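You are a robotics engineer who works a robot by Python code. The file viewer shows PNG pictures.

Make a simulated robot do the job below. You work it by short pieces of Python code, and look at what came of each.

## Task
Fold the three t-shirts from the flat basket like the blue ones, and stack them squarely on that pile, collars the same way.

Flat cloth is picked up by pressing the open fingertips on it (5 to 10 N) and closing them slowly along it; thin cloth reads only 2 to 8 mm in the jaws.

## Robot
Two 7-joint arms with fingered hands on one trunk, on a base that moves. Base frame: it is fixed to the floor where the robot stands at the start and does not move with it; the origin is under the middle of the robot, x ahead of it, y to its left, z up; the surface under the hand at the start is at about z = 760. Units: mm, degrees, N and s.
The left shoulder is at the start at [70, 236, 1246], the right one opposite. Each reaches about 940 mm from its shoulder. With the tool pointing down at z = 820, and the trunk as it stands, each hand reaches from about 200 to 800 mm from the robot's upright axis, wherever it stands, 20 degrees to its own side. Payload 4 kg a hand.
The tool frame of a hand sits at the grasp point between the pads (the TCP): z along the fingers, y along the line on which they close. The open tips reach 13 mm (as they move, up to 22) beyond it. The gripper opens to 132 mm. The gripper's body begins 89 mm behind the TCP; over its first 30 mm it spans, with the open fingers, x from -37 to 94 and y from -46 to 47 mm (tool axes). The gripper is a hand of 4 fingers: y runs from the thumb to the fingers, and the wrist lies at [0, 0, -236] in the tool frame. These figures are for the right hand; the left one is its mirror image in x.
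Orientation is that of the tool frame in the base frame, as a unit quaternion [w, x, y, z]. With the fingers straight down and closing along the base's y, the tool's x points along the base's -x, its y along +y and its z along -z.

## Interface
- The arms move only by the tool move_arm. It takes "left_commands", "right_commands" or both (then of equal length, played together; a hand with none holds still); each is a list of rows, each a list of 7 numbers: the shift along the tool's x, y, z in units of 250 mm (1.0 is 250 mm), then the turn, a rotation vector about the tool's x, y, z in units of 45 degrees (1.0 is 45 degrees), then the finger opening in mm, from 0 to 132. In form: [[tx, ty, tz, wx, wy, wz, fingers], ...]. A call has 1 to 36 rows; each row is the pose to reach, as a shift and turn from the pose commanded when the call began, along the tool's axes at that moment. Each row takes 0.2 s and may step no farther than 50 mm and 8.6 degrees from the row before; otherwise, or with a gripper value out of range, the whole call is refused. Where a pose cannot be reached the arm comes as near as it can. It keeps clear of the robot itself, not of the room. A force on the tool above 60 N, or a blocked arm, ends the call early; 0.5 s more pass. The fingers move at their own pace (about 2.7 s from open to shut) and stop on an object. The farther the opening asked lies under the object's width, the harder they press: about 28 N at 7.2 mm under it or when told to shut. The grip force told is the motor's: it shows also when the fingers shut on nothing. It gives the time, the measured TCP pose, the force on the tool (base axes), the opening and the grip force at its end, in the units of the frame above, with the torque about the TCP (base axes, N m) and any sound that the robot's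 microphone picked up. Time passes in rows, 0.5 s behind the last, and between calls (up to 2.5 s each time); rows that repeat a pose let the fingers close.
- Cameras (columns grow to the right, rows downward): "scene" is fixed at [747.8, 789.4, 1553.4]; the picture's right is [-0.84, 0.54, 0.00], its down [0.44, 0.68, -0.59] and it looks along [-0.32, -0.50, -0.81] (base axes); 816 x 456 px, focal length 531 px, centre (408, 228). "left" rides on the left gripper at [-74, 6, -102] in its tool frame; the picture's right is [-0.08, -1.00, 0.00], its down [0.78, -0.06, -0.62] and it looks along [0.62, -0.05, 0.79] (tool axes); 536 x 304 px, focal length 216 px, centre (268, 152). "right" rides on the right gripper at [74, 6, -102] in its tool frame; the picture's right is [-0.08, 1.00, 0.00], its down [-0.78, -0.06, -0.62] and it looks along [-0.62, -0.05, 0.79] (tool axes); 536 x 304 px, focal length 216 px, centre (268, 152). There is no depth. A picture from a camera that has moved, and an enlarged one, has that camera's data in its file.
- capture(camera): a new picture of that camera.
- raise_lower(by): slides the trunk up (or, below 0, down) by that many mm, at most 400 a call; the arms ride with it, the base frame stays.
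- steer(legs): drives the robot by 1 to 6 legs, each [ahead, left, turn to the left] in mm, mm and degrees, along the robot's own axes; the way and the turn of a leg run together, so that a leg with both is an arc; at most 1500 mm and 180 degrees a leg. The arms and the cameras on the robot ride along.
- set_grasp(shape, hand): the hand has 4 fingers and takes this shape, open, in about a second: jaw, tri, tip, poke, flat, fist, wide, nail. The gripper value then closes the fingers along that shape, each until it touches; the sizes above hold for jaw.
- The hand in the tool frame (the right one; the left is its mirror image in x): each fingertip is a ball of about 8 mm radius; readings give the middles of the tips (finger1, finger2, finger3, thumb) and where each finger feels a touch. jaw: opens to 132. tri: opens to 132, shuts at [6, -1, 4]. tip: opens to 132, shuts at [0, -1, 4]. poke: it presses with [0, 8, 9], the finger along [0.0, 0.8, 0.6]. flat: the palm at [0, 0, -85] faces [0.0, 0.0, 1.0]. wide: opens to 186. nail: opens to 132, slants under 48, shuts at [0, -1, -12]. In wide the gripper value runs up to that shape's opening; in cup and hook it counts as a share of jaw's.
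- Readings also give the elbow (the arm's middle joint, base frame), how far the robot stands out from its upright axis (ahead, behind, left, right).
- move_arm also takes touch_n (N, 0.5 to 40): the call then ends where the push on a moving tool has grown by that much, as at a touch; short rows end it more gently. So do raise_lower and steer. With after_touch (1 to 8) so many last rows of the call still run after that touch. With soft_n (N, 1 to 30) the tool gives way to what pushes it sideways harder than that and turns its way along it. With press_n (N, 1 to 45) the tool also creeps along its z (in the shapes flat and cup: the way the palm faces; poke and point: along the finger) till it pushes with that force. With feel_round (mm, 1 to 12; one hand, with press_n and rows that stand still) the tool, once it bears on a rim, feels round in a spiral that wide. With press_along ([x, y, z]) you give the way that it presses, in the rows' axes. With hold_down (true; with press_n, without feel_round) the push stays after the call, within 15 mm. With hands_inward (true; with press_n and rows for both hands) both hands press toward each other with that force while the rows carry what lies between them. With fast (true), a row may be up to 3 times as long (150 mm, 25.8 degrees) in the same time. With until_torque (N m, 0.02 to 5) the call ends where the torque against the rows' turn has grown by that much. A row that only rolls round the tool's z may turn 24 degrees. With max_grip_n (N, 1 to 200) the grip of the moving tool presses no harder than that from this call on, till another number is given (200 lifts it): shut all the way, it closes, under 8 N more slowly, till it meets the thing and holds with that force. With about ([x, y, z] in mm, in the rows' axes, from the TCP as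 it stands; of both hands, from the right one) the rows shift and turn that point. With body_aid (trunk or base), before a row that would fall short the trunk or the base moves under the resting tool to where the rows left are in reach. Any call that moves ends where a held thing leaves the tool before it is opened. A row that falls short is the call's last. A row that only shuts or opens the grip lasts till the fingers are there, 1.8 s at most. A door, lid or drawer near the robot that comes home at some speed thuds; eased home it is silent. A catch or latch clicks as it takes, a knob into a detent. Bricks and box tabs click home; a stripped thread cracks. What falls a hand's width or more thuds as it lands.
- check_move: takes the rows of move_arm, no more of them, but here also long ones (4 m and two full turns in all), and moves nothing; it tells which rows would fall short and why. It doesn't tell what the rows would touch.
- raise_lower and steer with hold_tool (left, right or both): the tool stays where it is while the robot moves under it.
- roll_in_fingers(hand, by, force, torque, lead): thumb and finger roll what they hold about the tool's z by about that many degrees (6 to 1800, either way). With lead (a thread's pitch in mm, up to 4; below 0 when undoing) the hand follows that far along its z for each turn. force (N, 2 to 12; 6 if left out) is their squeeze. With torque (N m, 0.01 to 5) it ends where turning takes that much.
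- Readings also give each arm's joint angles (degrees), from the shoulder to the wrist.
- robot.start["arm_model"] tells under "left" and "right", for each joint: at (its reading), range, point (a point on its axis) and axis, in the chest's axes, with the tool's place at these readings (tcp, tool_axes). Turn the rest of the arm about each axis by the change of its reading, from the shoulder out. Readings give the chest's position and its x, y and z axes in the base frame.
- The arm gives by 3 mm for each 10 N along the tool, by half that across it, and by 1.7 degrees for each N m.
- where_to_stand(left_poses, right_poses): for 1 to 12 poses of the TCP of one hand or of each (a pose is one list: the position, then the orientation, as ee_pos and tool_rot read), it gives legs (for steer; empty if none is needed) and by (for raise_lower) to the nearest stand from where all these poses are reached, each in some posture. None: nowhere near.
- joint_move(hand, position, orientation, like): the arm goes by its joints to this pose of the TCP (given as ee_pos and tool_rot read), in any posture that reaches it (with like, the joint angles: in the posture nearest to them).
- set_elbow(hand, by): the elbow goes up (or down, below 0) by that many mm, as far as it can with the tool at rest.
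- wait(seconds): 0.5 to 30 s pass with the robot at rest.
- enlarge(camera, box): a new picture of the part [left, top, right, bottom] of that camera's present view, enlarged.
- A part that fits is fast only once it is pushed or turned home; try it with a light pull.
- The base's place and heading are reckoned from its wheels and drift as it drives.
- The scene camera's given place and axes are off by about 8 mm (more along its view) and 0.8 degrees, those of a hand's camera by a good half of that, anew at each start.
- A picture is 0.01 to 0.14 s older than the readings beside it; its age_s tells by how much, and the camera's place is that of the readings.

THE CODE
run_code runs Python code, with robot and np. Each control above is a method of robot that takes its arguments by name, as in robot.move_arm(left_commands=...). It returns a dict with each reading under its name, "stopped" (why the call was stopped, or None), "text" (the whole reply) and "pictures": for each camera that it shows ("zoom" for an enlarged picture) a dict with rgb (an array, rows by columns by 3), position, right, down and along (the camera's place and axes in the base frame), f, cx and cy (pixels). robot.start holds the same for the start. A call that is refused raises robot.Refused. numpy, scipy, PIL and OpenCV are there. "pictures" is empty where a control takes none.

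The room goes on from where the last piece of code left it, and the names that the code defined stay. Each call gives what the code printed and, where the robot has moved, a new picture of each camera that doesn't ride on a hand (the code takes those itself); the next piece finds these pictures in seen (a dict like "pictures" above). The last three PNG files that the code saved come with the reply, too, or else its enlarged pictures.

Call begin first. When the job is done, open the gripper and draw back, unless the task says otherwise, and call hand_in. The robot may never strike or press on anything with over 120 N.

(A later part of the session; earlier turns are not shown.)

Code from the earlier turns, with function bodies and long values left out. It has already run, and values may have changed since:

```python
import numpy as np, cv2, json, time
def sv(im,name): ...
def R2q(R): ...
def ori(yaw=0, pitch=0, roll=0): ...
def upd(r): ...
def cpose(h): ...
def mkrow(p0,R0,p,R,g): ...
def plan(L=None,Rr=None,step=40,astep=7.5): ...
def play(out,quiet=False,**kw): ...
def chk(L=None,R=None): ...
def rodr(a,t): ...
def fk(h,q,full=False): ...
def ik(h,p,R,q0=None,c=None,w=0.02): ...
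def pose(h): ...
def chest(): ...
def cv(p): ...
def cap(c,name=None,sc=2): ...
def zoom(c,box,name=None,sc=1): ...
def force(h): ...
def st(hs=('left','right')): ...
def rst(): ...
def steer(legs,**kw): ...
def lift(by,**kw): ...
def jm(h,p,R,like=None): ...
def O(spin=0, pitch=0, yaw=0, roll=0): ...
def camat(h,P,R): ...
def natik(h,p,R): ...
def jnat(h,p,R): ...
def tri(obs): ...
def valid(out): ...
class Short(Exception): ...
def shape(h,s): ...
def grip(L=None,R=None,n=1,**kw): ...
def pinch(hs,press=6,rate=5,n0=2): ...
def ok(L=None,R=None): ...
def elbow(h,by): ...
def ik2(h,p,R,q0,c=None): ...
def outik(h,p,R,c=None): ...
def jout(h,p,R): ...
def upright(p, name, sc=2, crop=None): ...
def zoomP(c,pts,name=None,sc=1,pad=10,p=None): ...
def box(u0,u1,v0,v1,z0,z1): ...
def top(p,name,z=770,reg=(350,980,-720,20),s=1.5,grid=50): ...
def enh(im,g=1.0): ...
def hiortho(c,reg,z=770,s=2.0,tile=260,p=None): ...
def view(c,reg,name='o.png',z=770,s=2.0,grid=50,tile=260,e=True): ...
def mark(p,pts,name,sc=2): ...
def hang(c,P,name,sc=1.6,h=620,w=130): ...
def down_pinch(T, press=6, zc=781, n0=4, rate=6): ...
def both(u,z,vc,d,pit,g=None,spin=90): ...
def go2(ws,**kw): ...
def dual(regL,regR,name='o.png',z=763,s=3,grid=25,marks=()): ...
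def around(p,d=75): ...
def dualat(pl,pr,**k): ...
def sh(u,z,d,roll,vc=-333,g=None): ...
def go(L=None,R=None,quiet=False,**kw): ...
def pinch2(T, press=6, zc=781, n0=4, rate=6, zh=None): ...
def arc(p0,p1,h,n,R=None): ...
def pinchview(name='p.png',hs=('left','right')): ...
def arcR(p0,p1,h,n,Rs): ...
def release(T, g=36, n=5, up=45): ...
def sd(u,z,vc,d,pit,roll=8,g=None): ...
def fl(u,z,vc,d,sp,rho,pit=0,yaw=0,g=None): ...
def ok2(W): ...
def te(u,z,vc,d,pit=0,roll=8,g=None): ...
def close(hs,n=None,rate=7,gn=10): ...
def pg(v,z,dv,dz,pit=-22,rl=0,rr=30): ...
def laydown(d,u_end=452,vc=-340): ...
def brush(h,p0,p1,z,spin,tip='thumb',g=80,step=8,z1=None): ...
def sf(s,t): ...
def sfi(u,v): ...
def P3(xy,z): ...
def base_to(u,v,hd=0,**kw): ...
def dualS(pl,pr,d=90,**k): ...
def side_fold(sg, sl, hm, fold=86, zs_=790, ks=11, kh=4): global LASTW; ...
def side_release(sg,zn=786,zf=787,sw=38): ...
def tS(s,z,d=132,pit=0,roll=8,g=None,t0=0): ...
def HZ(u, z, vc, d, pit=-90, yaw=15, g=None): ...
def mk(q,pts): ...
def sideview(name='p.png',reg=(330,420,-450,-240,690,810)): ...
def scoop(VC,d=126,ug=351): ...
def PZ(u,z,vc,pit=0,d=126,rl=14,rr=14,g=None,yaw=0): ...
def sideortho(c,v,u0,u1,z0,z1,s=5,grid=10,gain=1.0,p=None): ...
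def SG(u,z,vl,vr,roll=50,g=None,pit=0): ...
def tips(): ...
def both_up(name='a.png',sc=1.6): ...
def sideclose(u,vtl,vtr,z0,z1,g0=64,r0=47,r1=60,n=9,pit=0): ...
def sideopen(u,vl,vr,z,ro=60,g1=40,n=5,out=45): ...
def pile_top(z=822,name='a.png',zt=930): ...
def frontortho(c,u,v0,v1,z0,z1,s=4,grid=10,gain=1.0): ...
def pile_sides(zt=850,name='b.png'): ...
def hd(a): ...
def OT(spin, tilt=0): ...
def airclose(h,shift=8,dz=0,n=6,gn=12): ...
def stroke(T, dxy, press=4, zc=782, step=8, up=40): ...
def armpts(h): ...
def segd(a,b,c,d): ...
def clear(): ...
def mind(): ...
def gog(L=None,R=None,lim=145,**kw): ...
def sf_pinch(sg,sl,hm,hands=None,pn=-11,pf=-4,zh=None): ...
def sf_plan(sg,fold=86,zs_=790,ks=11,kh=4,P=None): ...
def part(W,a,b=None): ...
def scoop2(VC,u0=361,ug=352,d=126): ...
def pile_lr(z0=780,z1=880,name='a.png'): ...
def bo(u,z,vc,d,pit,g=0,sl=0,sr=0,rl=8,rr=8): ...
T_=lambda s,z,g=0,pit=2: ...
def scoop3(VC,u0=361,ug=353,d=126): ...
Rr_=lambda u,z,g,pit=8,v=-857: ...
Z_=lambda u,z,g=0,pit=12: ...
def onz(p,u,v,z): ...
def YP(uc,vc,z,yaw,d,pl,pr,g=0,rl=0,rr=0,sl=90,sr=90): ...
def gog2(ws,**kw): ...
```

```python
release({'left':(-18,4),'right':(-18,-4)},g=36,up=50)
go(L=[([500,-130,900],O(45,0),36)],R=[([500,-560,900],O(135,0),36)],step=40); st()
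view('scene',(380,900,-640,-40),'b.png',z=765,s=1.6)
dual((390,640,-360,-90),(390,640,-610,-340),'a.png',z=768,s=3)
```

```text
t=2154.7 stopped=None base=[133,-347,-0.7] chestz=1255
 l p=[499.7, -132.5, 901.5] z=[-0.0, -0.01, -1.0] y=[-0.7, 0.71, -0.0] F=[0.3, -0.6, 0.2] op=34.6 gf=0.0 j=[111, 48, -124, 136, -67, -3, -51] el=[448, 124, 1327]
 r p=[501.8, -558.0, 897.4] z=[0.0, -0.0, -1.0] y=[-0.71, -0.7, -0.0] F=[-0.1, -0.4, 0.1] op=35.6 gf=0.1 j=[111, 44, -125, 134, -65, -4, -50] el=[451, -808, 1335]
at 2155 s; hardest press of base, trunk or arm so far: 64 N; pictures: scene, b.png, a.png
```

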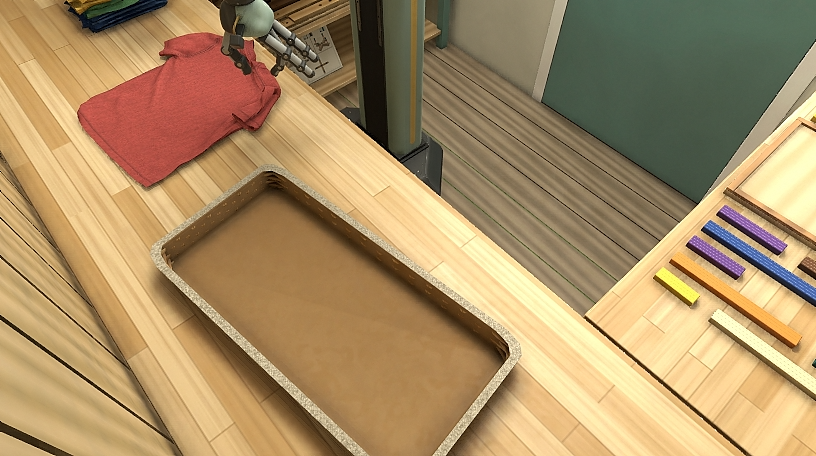

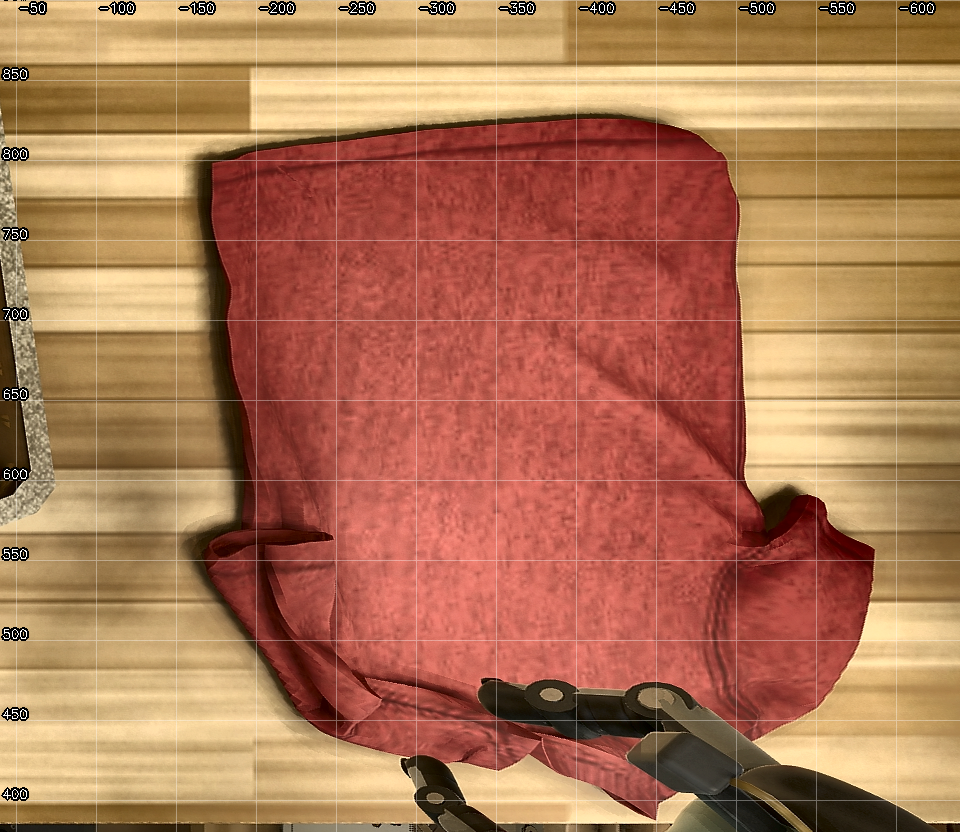

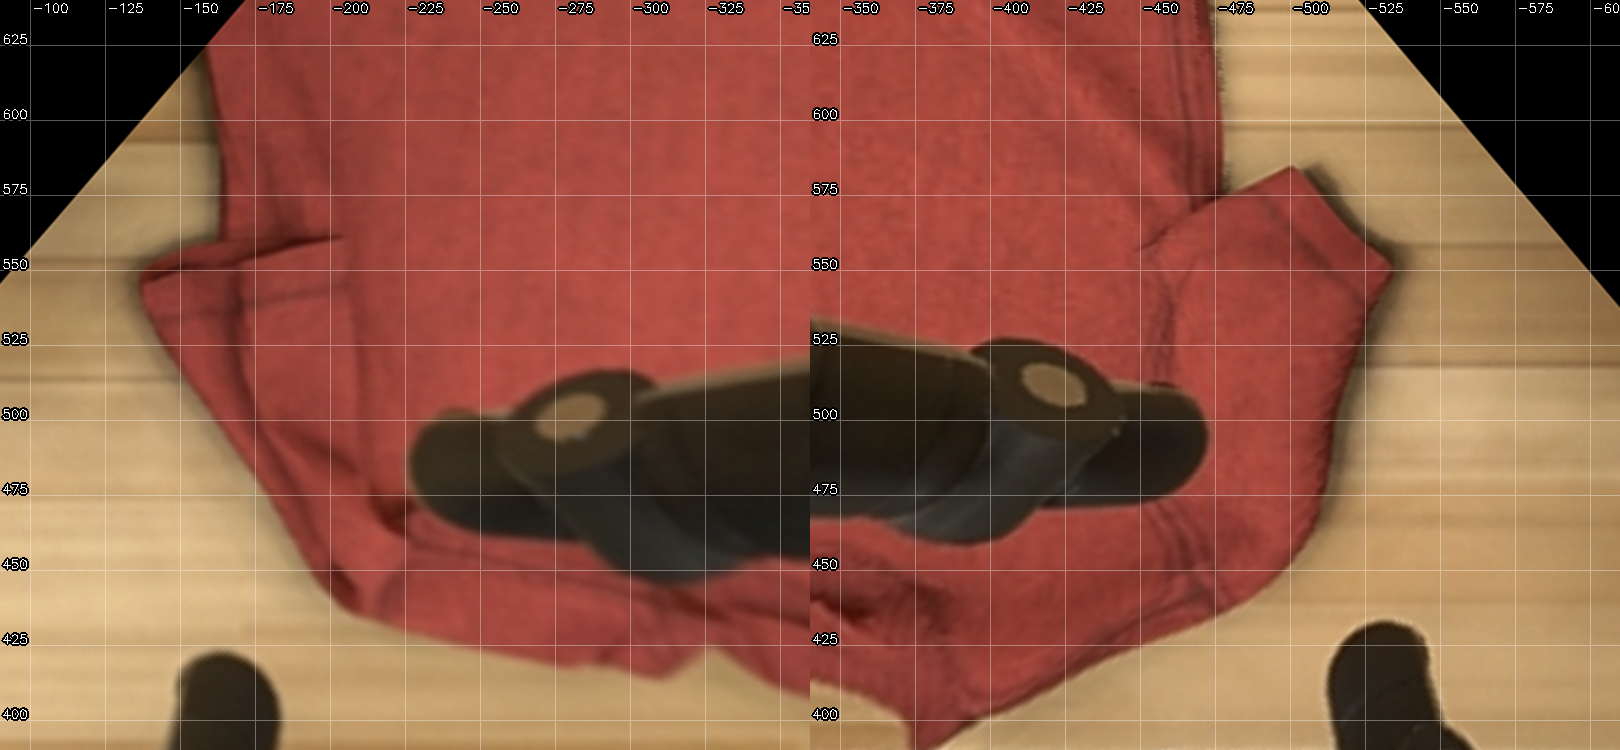

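```python
go(L=[([600,-150,850],O(-30,0),80)],R=[([600,-560,850],O(150,0),80)],step=40); st()
both_up('a.png')
dual((420,640,-300,-80),(420,640,-620,-400),'b.png',z=772,s=3.5)
```

```text
t=2157.2 stopped=None base=[133,-347,-0.7] chestz=1253
 l p=[599.3, -150.7, 848.0] z=[-0.0, 0.0, -1.0] y=[0.5, 0.86, -0.0] F=[-0.2, -0.2, -0.9] op=79.6 gf=0.1 j=[104, 37, -126, 113, -60, 0, -137] el=[497, 72, 1306]
 r p=[600.5, -558.8, 847.3] z=[0.0, 0.0, -1.0] y=[-0.5, -0.86, -0.0] F=[0.3, 0.2, -0.5] op=78.1 gf=0.2 j=[102, 38, -125, 111, -61, 0, -80] el=[486, -781, 1299]
at 2157 s; hardest press of base, trunk or arm so far: 64 N; pictures: scene, a.png, b.png
```

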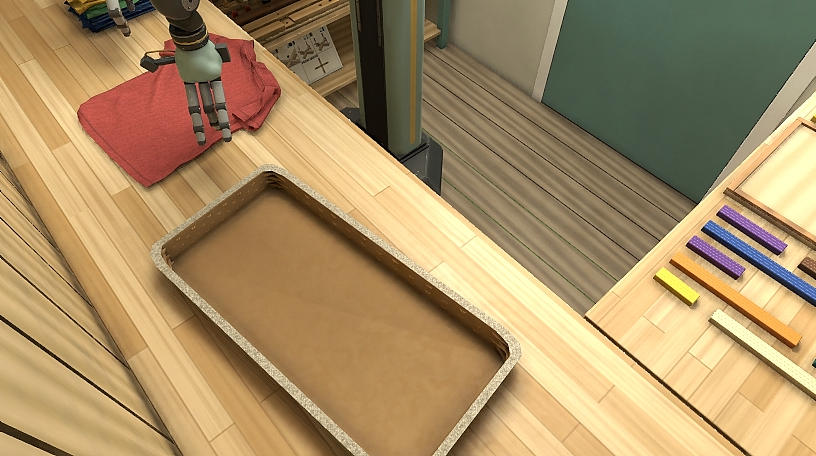

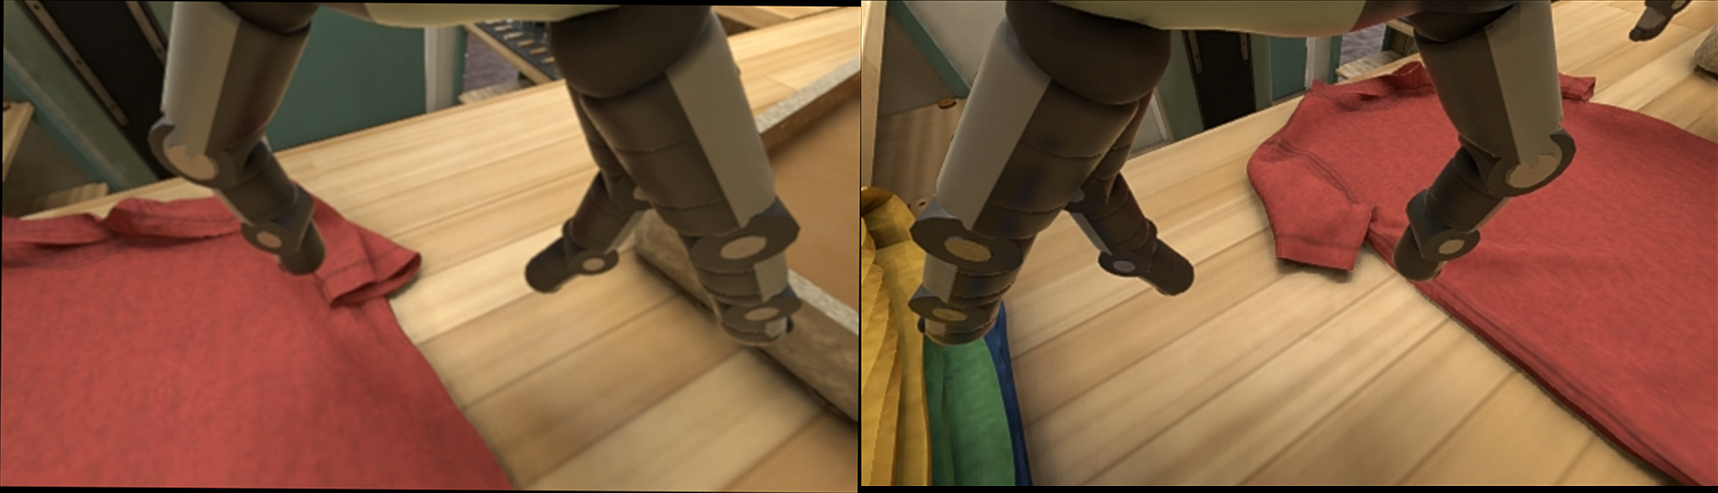

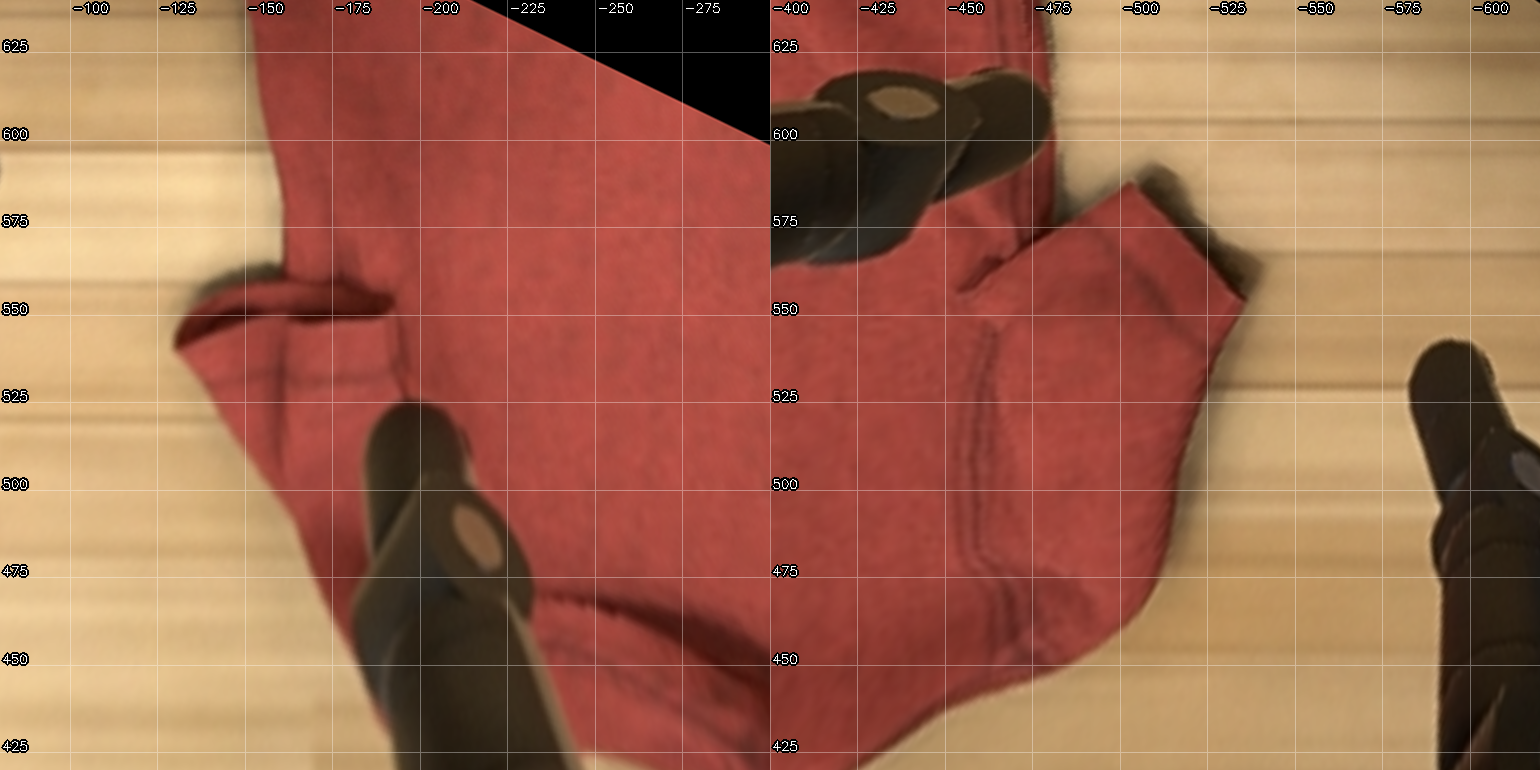

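```python
go(L=[([615,-165,815],O(-5,0),100)],R=[([600,-555,815],O(150,0),100)],step=30); st()
a=upright(zoomP('left',box(440,580,-240,-120,760,800),pad=3),None,1.5)['rgb']
b=upright(zoomP('right',box(440,600,-550,-450,760,800),pad=3),None,1.5)['rgb']
sv(a,'a.png'); sv(b,'b.png')
CL1=cap('left'); CR1=cap('right')
```

```text
t=2159.2 stopped=None base=[133,-347,-0.7] chestz=1253
 l p=[614.2, -165.7, 814.0] z=[-0.0, 0.0, -1.0] y=[0.09, 1.0, 0.0] F=[0.1, -0.3, -0.2] op=98.9 gf=0.2 j=[97, 34, -123, 106, -60, -2, -114] el=[508, 58, 1272]
 r p=[601.3, -554.2, 810.6] z=[0.0, -0.0, -1.0] y=[-0.51, -0.86, -0.0] F=[0.3, 0.2, -0.4] op=98.7 gf=0.0 j=[98, 36, -126, 108, -58, -4, -81] el=[490, -771, 1275]
at 2159 s; hardest press of base, trunk or arm so far: 64 N; pictures: scene, a.png, b.png
```

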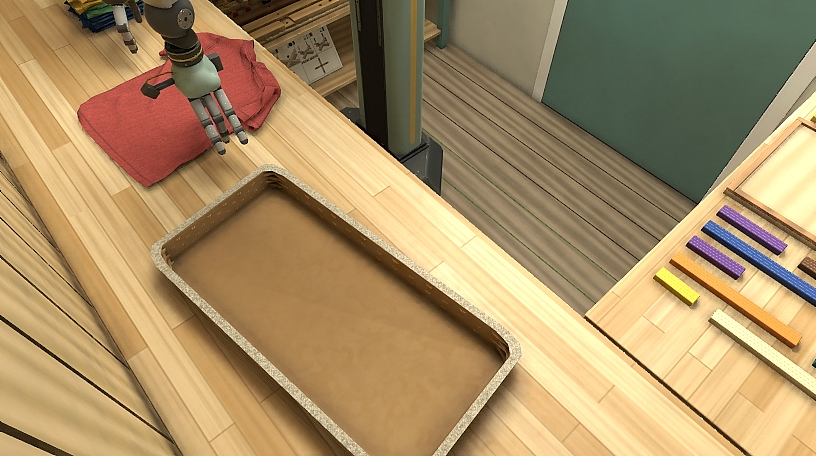

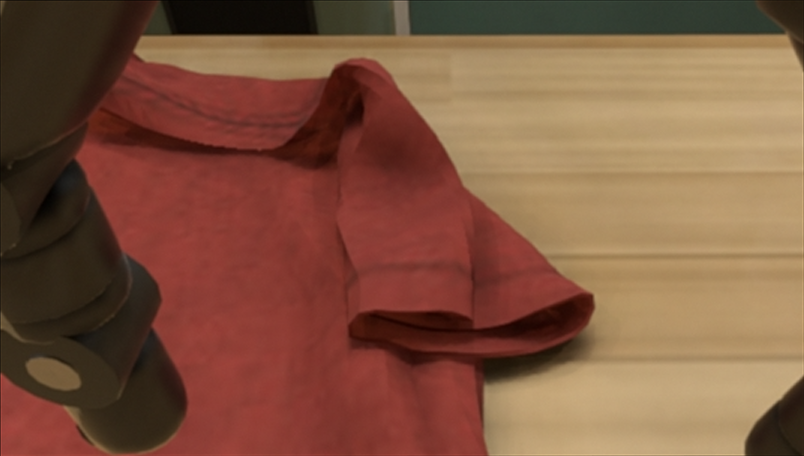

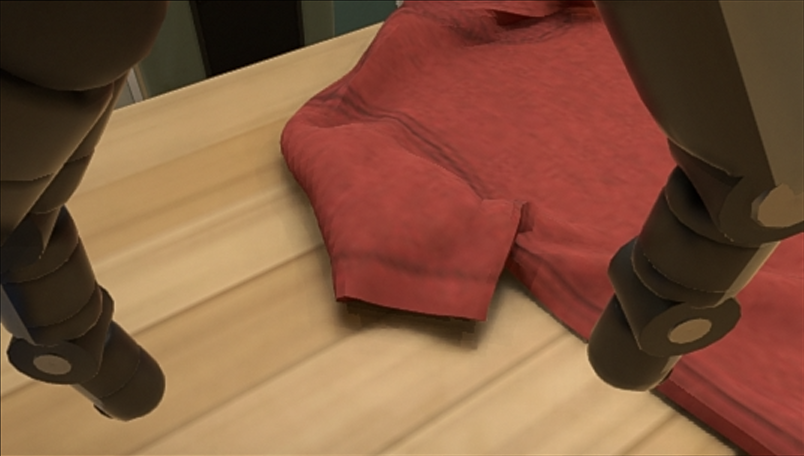

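```python
ZL1=zoomP('left',box(500,570,-205,-120,760,800),pad=3); ZR1=zoomP('right',box(520,600,-545,-470,760,800),pad=3)
go(L=[([560,-150,835],O(30,0),100)],R=[([625,-545,800],O(165,-10),100)],step=30); st()
ZL2=zoomP('left',box(500,570,-205,-120,760,800),pad=3); ZR2=zoomP('right',box(520,600,-545,-470,760,800),pad=3)
for z in (ZL1,ZL2,ZR1,ZR2): print(np.asarray(z['rgb']).shape)
sv(np.vstack([np.hstack([ZL1['rgb'],ZL2['rgb']]),np.hstack([ZR1['rgb'],ZR2['rgb']])]).astype(np.uint8),'a.png')
```

```text
t=2160.7 stopped=None base=[133,-347,-0.7] chestz=1260
 l p=[559.0, -149.9, 835.0] z=[0.0, -0.0, -1.0] y=[-0.5, 0.87, -0.0] F=[0.6, 0.4, -0.4] op=98.9 gf=0.1 j=[96, 41, -120, 119, -64, -8, -75] el=[485, 93, 1275]
 r p=[625.1, -544.8, 798.7] z=[0.18, -0.0, -0.98] y=[-0.26, -0.97, -0.04] F=[-0.3, 0.0, -0.3] op=98.7 gf=0.0 j=[94, 36, -125, 109, -54, -17, -96] el=[493, -770, 1260]
(304, 536, 3)
(304, 536, 3)
(304, 536, 3)
(304, 536, 3)
at 2161 s; hardest press of base, trunk or arm so far: 64 N; pictures: scene, a.png
```

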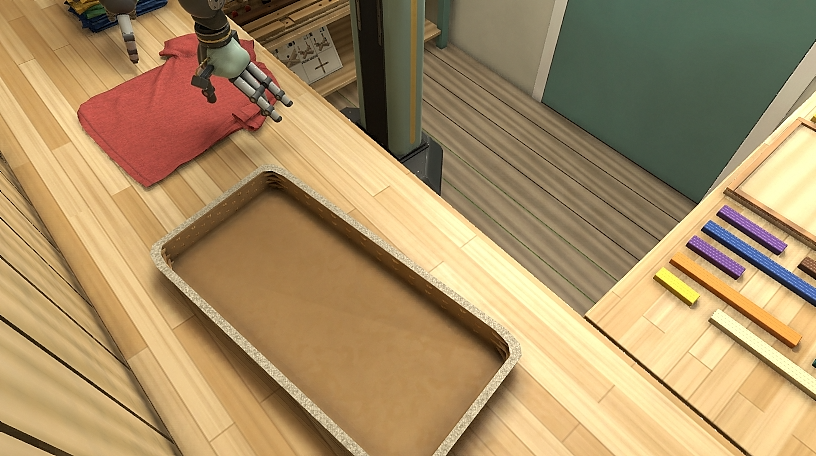

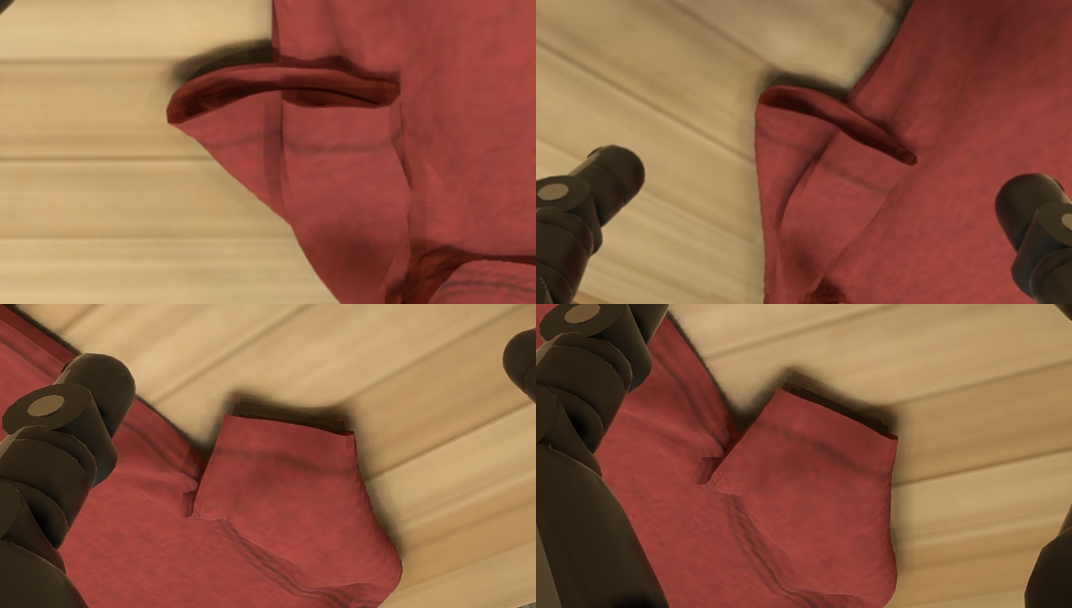

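```python
print('L outer',tri([(ZL1,168,122),(ZL2,757-536,104)]))
print('L toppiece outer',tri([(ZL1,282,97),(ZL2,841-536,124)]))
print('L inner',tri([(ZL1,398,100),(ZL2,915-536,163)]))
print('R low corner',tri([(ZR1,224,416-304),(ZR2,780-536,390-304)]))
print('R top corner',tri([(ZR1,354,435-304),(ZR2,898-536,439-304)]))
```

```text
L outer (array([ 546.53931601, -134.48446503,  777.1814176 ]), [[1.6, 1.4], [-0.6, -1.6]])
L toppiece outer (array([ 556.42808695, -164.78550412,  777.25584375]), [[-1.2, -1.0], [0.3, 1.1]])
L inner (array([ 562.32429737, -193.88020326,  785.18770946]), [[-0.4, -0.4], [0.1, 0.4]])
R low corner (array([ 584.25282109, -498.90159795,  765.71164032]), [[-0.1, -1.6], [-0.4, 1.6]])
R top corner (array([ 543.22590739, -530.67180655,  757.97355149]), [[-0.1, -2.1], [-0.4, 2.2]])
at 2161 s; hardest press of base, trunk or arm so far: 64 N; pictures: none, as the robot has not moved
```

```python
go(L=[([545,-180,830],O(0,0),42),([545,-180,800],O(0,0),42)],R=[([545,-520,840],O(160,0),36),([541,-519,800],O(160,0),36)],step=25); st()
dualS((545,-180),(541,-519),70,name='a.png',z=778,s=4)
pinchview('b.png')
```

```text
t=2162.3 stopped=None base=[133,-347,-0.7] chestz=1257
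 l p=[544.6, -180.0, 800.7] z=[-0.0, -0.0, -1.0] y=[0.0, 1.0, -0.0] F=[-0.2, 0.2, -0.1] op=42.2 gf=0.0 j=[94, 35, -124, 118, -60, -11, -101] el=[509, 62, 1260]
 r p=[543.2, -519.2, 798.4] z=[0.0, -0.0, -1.0] y=[-0.34, -0.94, -0.0] F=[0.7, 0.1, 0.1] op=37.9 gf=1.7 j=[93, 34, -124, 116, -60, -11, -82] el=[502, -757, 1259]
at 2162 s; hardest press of base, trunk or arm so far: 64 N; pictures: scene, a.png, b.png
```

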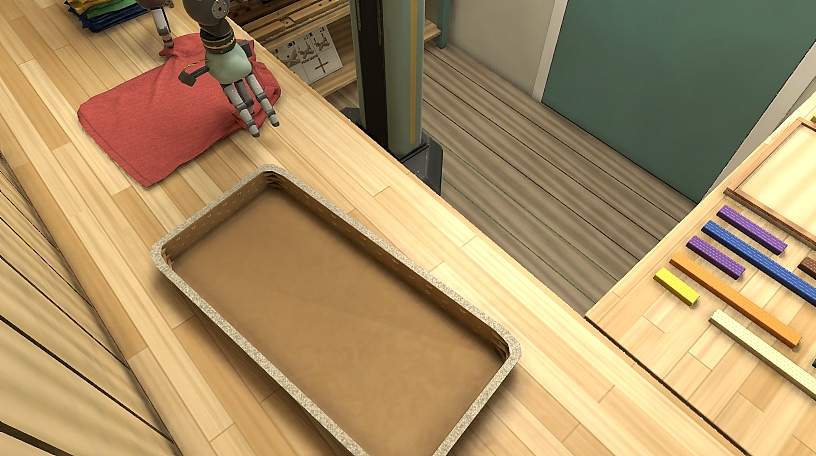

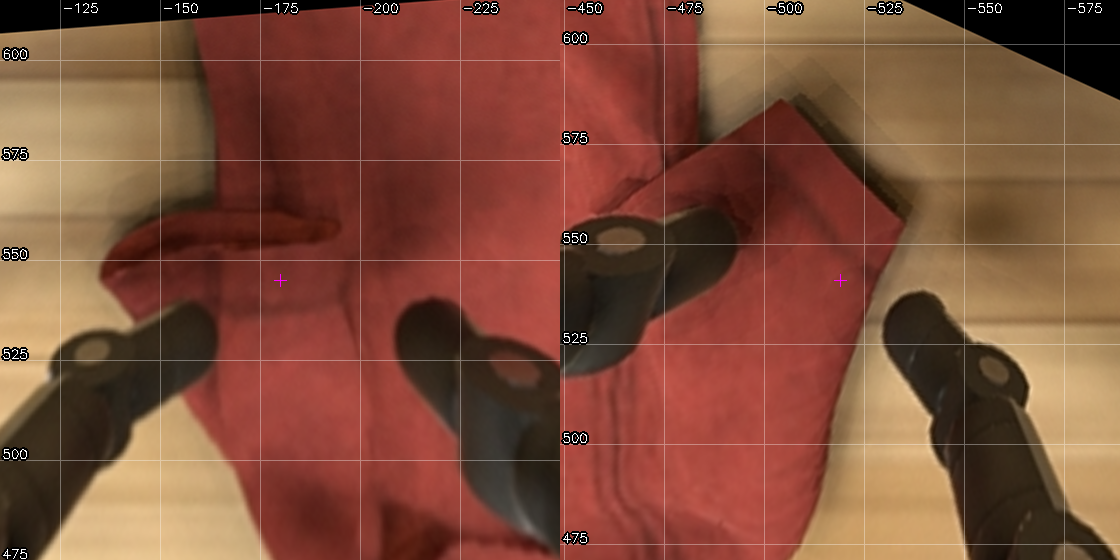

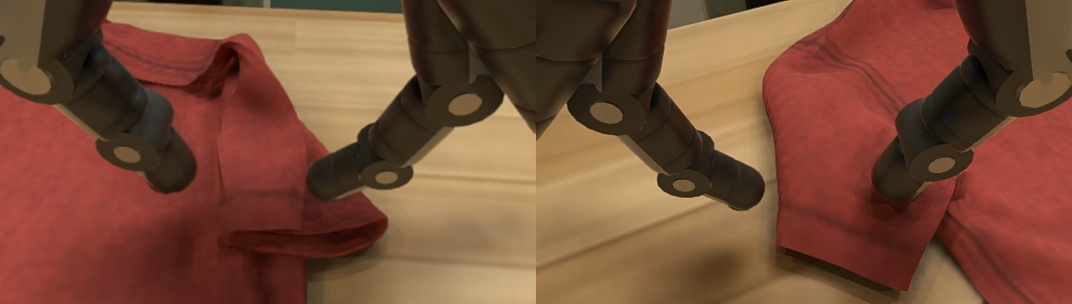

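```python
go(L=[([543,-180,783],O(0,0),42)],step=10)
airclose('left',shift=0,n=8,gn=15)
RR=O(160,0); yr=RR.as_matrix()[:2,1]
pinch2({'right':([542,-520],RR,36,-6*yr)},press=7,zc=780,n0=5)
pl=pose('left')[0].copy(); pr=pose('right')[0].copy()
go(L=[(pl+[-3,6,25],O(0,0),0),(pl+[-10,22,55],O(10,0),0)],R=[(pr+[-2,-2,25],RR,0),(pr+[-8,-6,55],O(155,0),0)],step=12); st()
both_up('a.png')
```

```text
left [ 543.  -179.6  782.2] 9.8 [-1.2  0.5  0. ]
right pinched at [ 547.2 -514.5  774.6] op 0.2 F [-1.3 -0.4  7.7]
t=2172.8 stopped=None base=[133,-347,-0.7] chestz=1257
 l p=[531.9, -156.3, 837.5] z=[-0.0, -0.0, -1.0] y=[-0.17, 0.99, -0.0] F=[0.7, 0.9, -0.3] op=9.5 gf=14.5 j=[98, 41, -122, 124, -64, -10, -90] el=[485, 90, 1279]
 r p=[539.0, -520.0, 828.6] z=[-0.0, -0.0, -1.0] y=[-0.42, -0.91, 0.0] F=[-0.5, 0.4, 0.3] op=0.7 gf=14.6 j=[96, 36, -121, 120, -64, -9, -75] el=[493, -768, 1271]
at 2173 s; hardest press of base, trunk or arm so far: 64 N; pictures: scene, a.png
```

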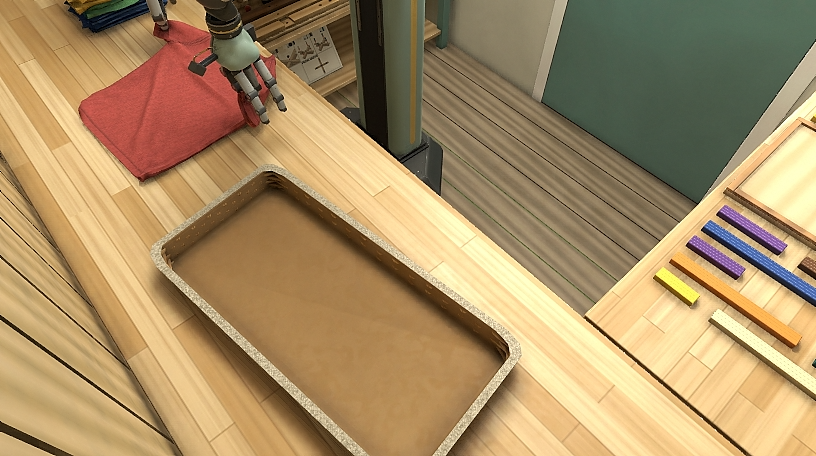

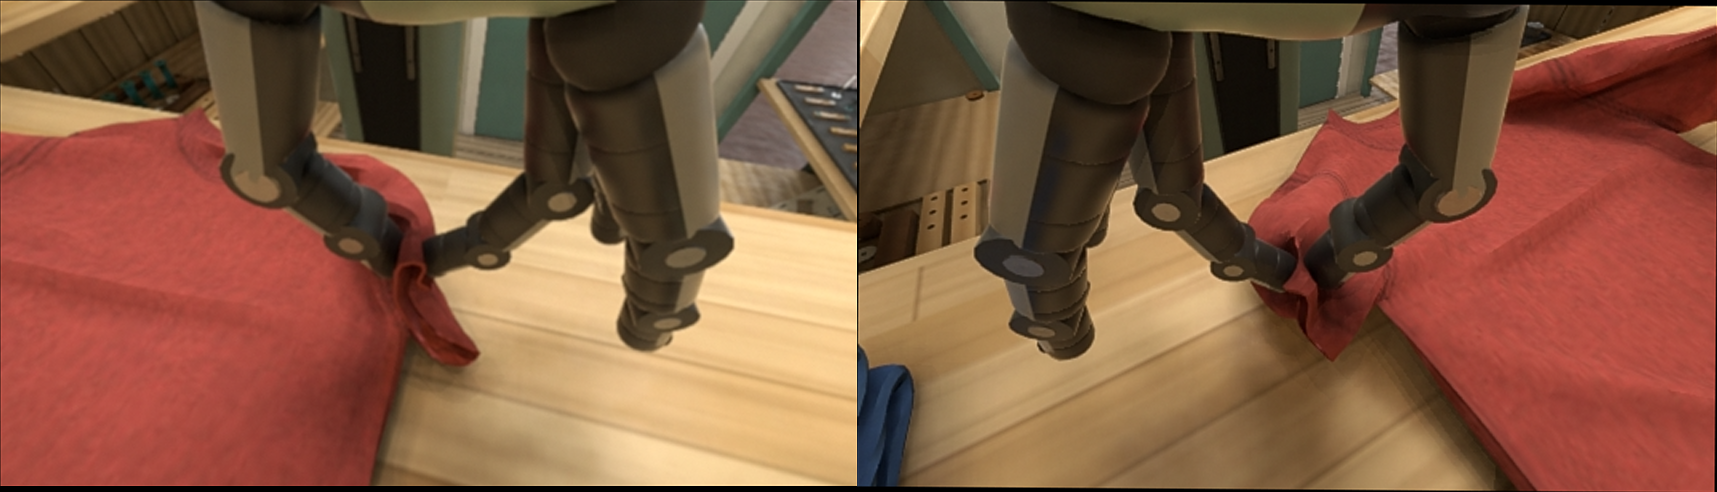

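```python
for (u,z,d,s) in [(522,850,400,25),(512,855,425,38)]:
    go(L=[([u,-338+d/2,z],O(s,0),0)],R=[([u,-338-d/2,z],O(170-s*.8,0),0)],step=10); print(d,np.round(force('left'),1),np.round(force('right'),1))
both_up('a.png')
view('scene',(380,900,-640,-40),'b.png',z=765,s=1.6)
```

```text
400 [-0.1  0.7 -0.9] [-0.2  0.6 -0.8]
425 [-0.1 -0.7 -1.1] [0.2 1.  1. ]
at 2176 s; hardest press of base, trunk or arm so far: 64 N; pictures: scene, a.png, b.png
```

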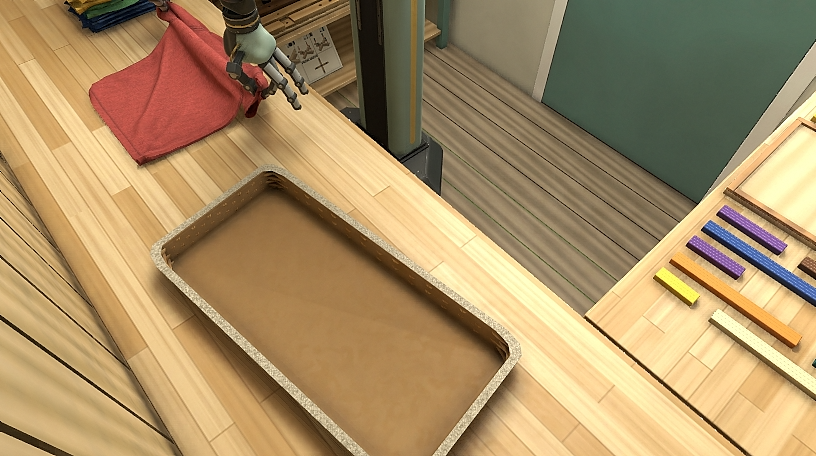

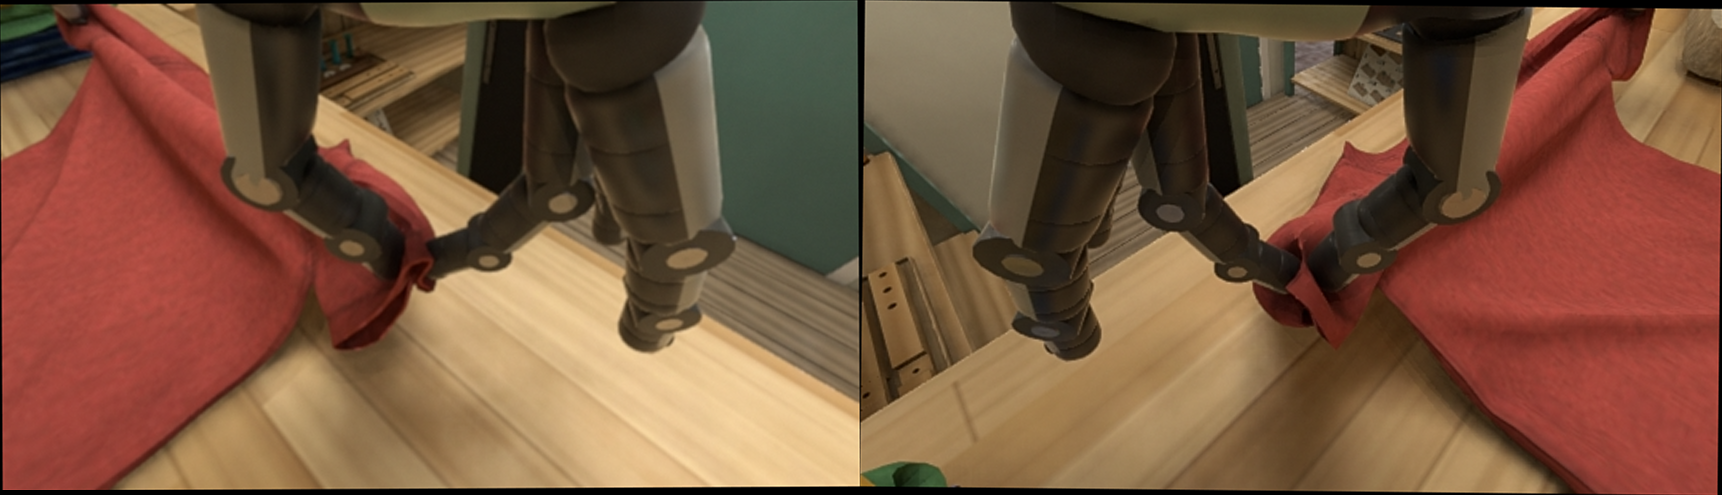

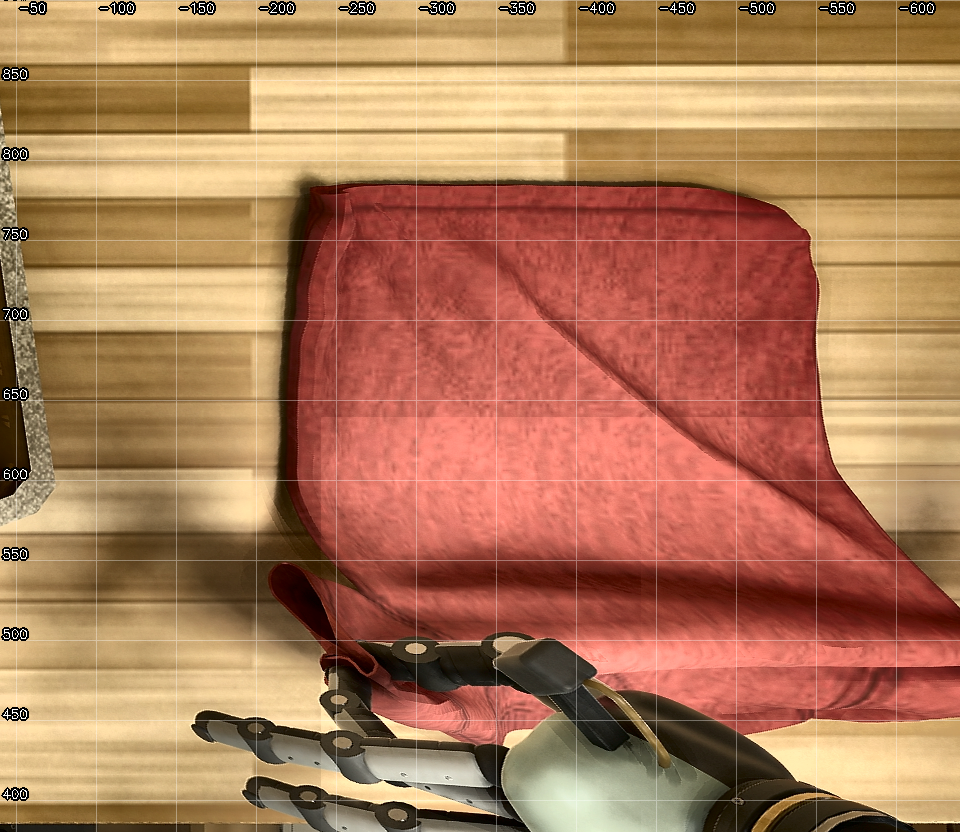

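```python
for (u,z,d,s) in [(505,825,436,42),(503,795,444,45),(503,781,446,45)]:
    go(L=[([u,-338+d/2,z],O(s,0),0)],R=[([u,-338-d/2,z],O(138,0),0)],step=10); print(d,np.round(force('left'),1),np.round(force('right'),1))
release({'left':(-14,14),'right':(-14,-14)},g=36,up=50)
go(L=[([590,-150,880],O(0,0),90)],R=[([590,-540,880],O(165,0),90)],step=40); st()
view('scene',(380,900,-640,-40),'b.png',z=765,s=1.6)
dual((380,640,-340,-70),(380,640,-620,-350),'a.png',z=768,s=3)
```

```text
436 [ 0.5 -1.1 -0.2] [ 0.4 -0.1 -0.2]
444 [-0.5 -0.3 -0.1] [-1.6  0.2 -0.1]
446 [ 0.4 -0.4 -0.7] [-0.4  0.9  1. ]
t=2184.4 stopped=None base=[133,-347,-0.7] chestz=1248
 l p=[590.0, -150.8, 879.9] z=[-0.01, 0.0, -1.0] y=[0.01, 1.0, 0.0] F=[-0.2, -0.8, -0.9] op=88.1 gf=0.1 j=[104, 41, -119, 117, -68, 1, -106] el=[484, 86, 1304]
 r p=[587.5, -540.4, 876.8] z=[-0.0, 0.0, -1.0] y=[-0.26, -0.97, 0.0] F=[-0.2, -0.4, -0.7] op=89.0 gf=0.2 j=[101, 39, -116, 115, -70, 0, -91] el=[480, -783, 1292]
at 2184 s; hardest press of base, trunk or arm so far: 64 N; pictures: scene, b.png, a.png
```

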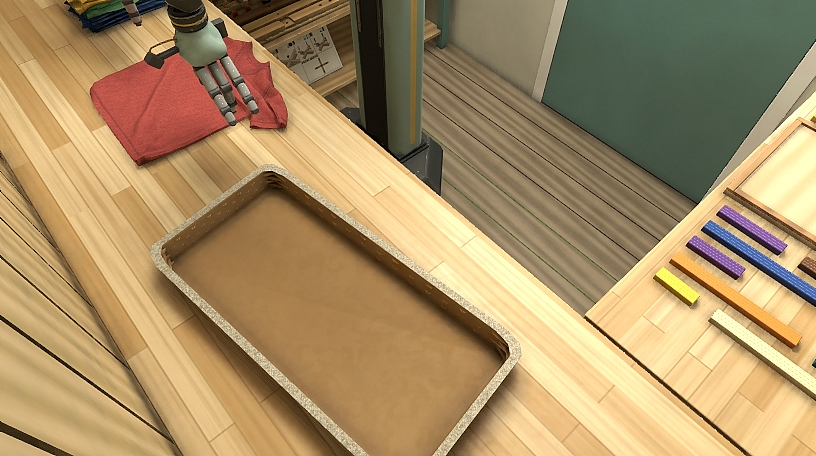

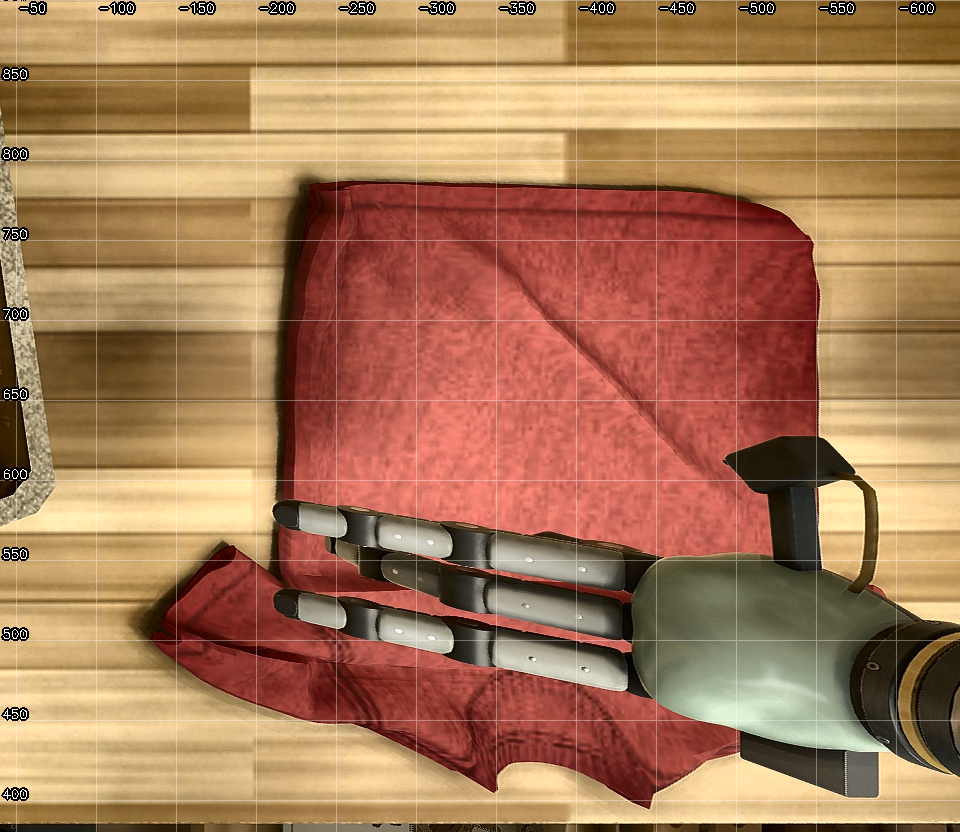

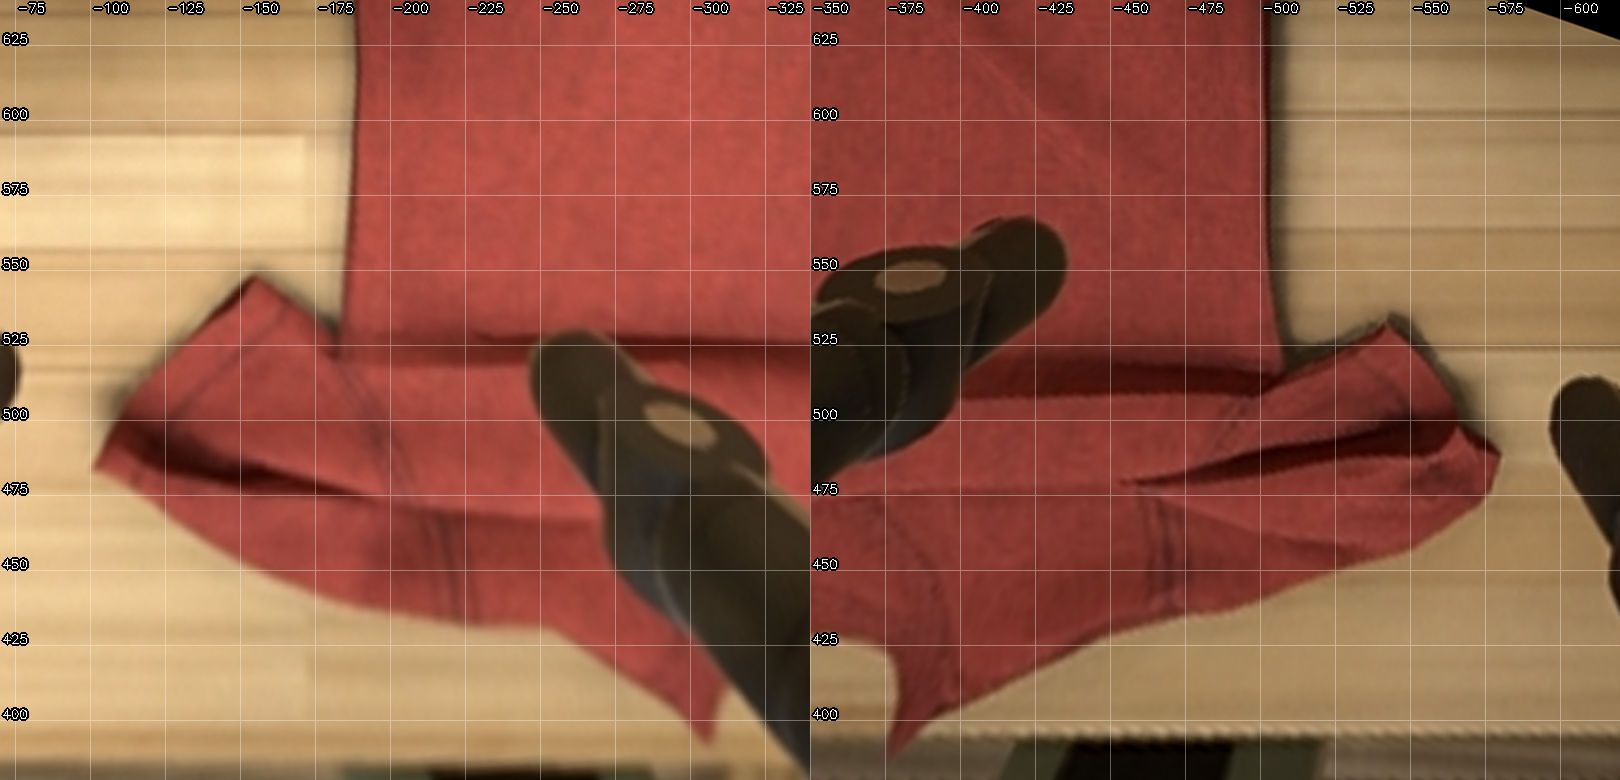

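```python
base_to(180,-345,hold_tool='both')
go(L=[([790,-190,870],O(20,-5),100)],R=[([790,-500,870],O(160,-5),100)],step=40); st()
dual((660,830,-300,-130),(660,830,-570,-400),'a.png',z=766,s=4)
a=upright(zoomP('left',box(700,800,-260,-160,760,780),pad=3),None,1.5)['rgb']
b=upright(zoomP('right',box(700,800,-530,-430,760,780),pad=3),None,1.5)['rgb']
sv(a,'b.png'); sv(b,'c.png')
```

```text
t=2187.6 stopped=None base=[175,-343,-0.9] chestz=1244
 l p=[791.0, -190.9, 871.4] z=[0.09, 0.0, -1.0] y=[-0.34, 0.94, -0.03] F=[-0.4, 0.1, -0.4] op=100.3 gf=0.1 j=[99, 25, -116, 84, -66, 6, -100] el=[577, 7, 1280]
 r p=[786.5, -498.1, 870.4] z=[0.09, -0.01, -1.0] y=[-0.34, -0.94, -0.02] F=[-0.9, -0.3, -0.6] op=97.0 gf=0.3 j=[99, 22, -116, 83, -66, 6, -100] el=[575, -690, 1284]
at 2188 s; hardest press of base, trunk or arm so far: 64 N; pictures: scene, a.png, b.png, c.png
```

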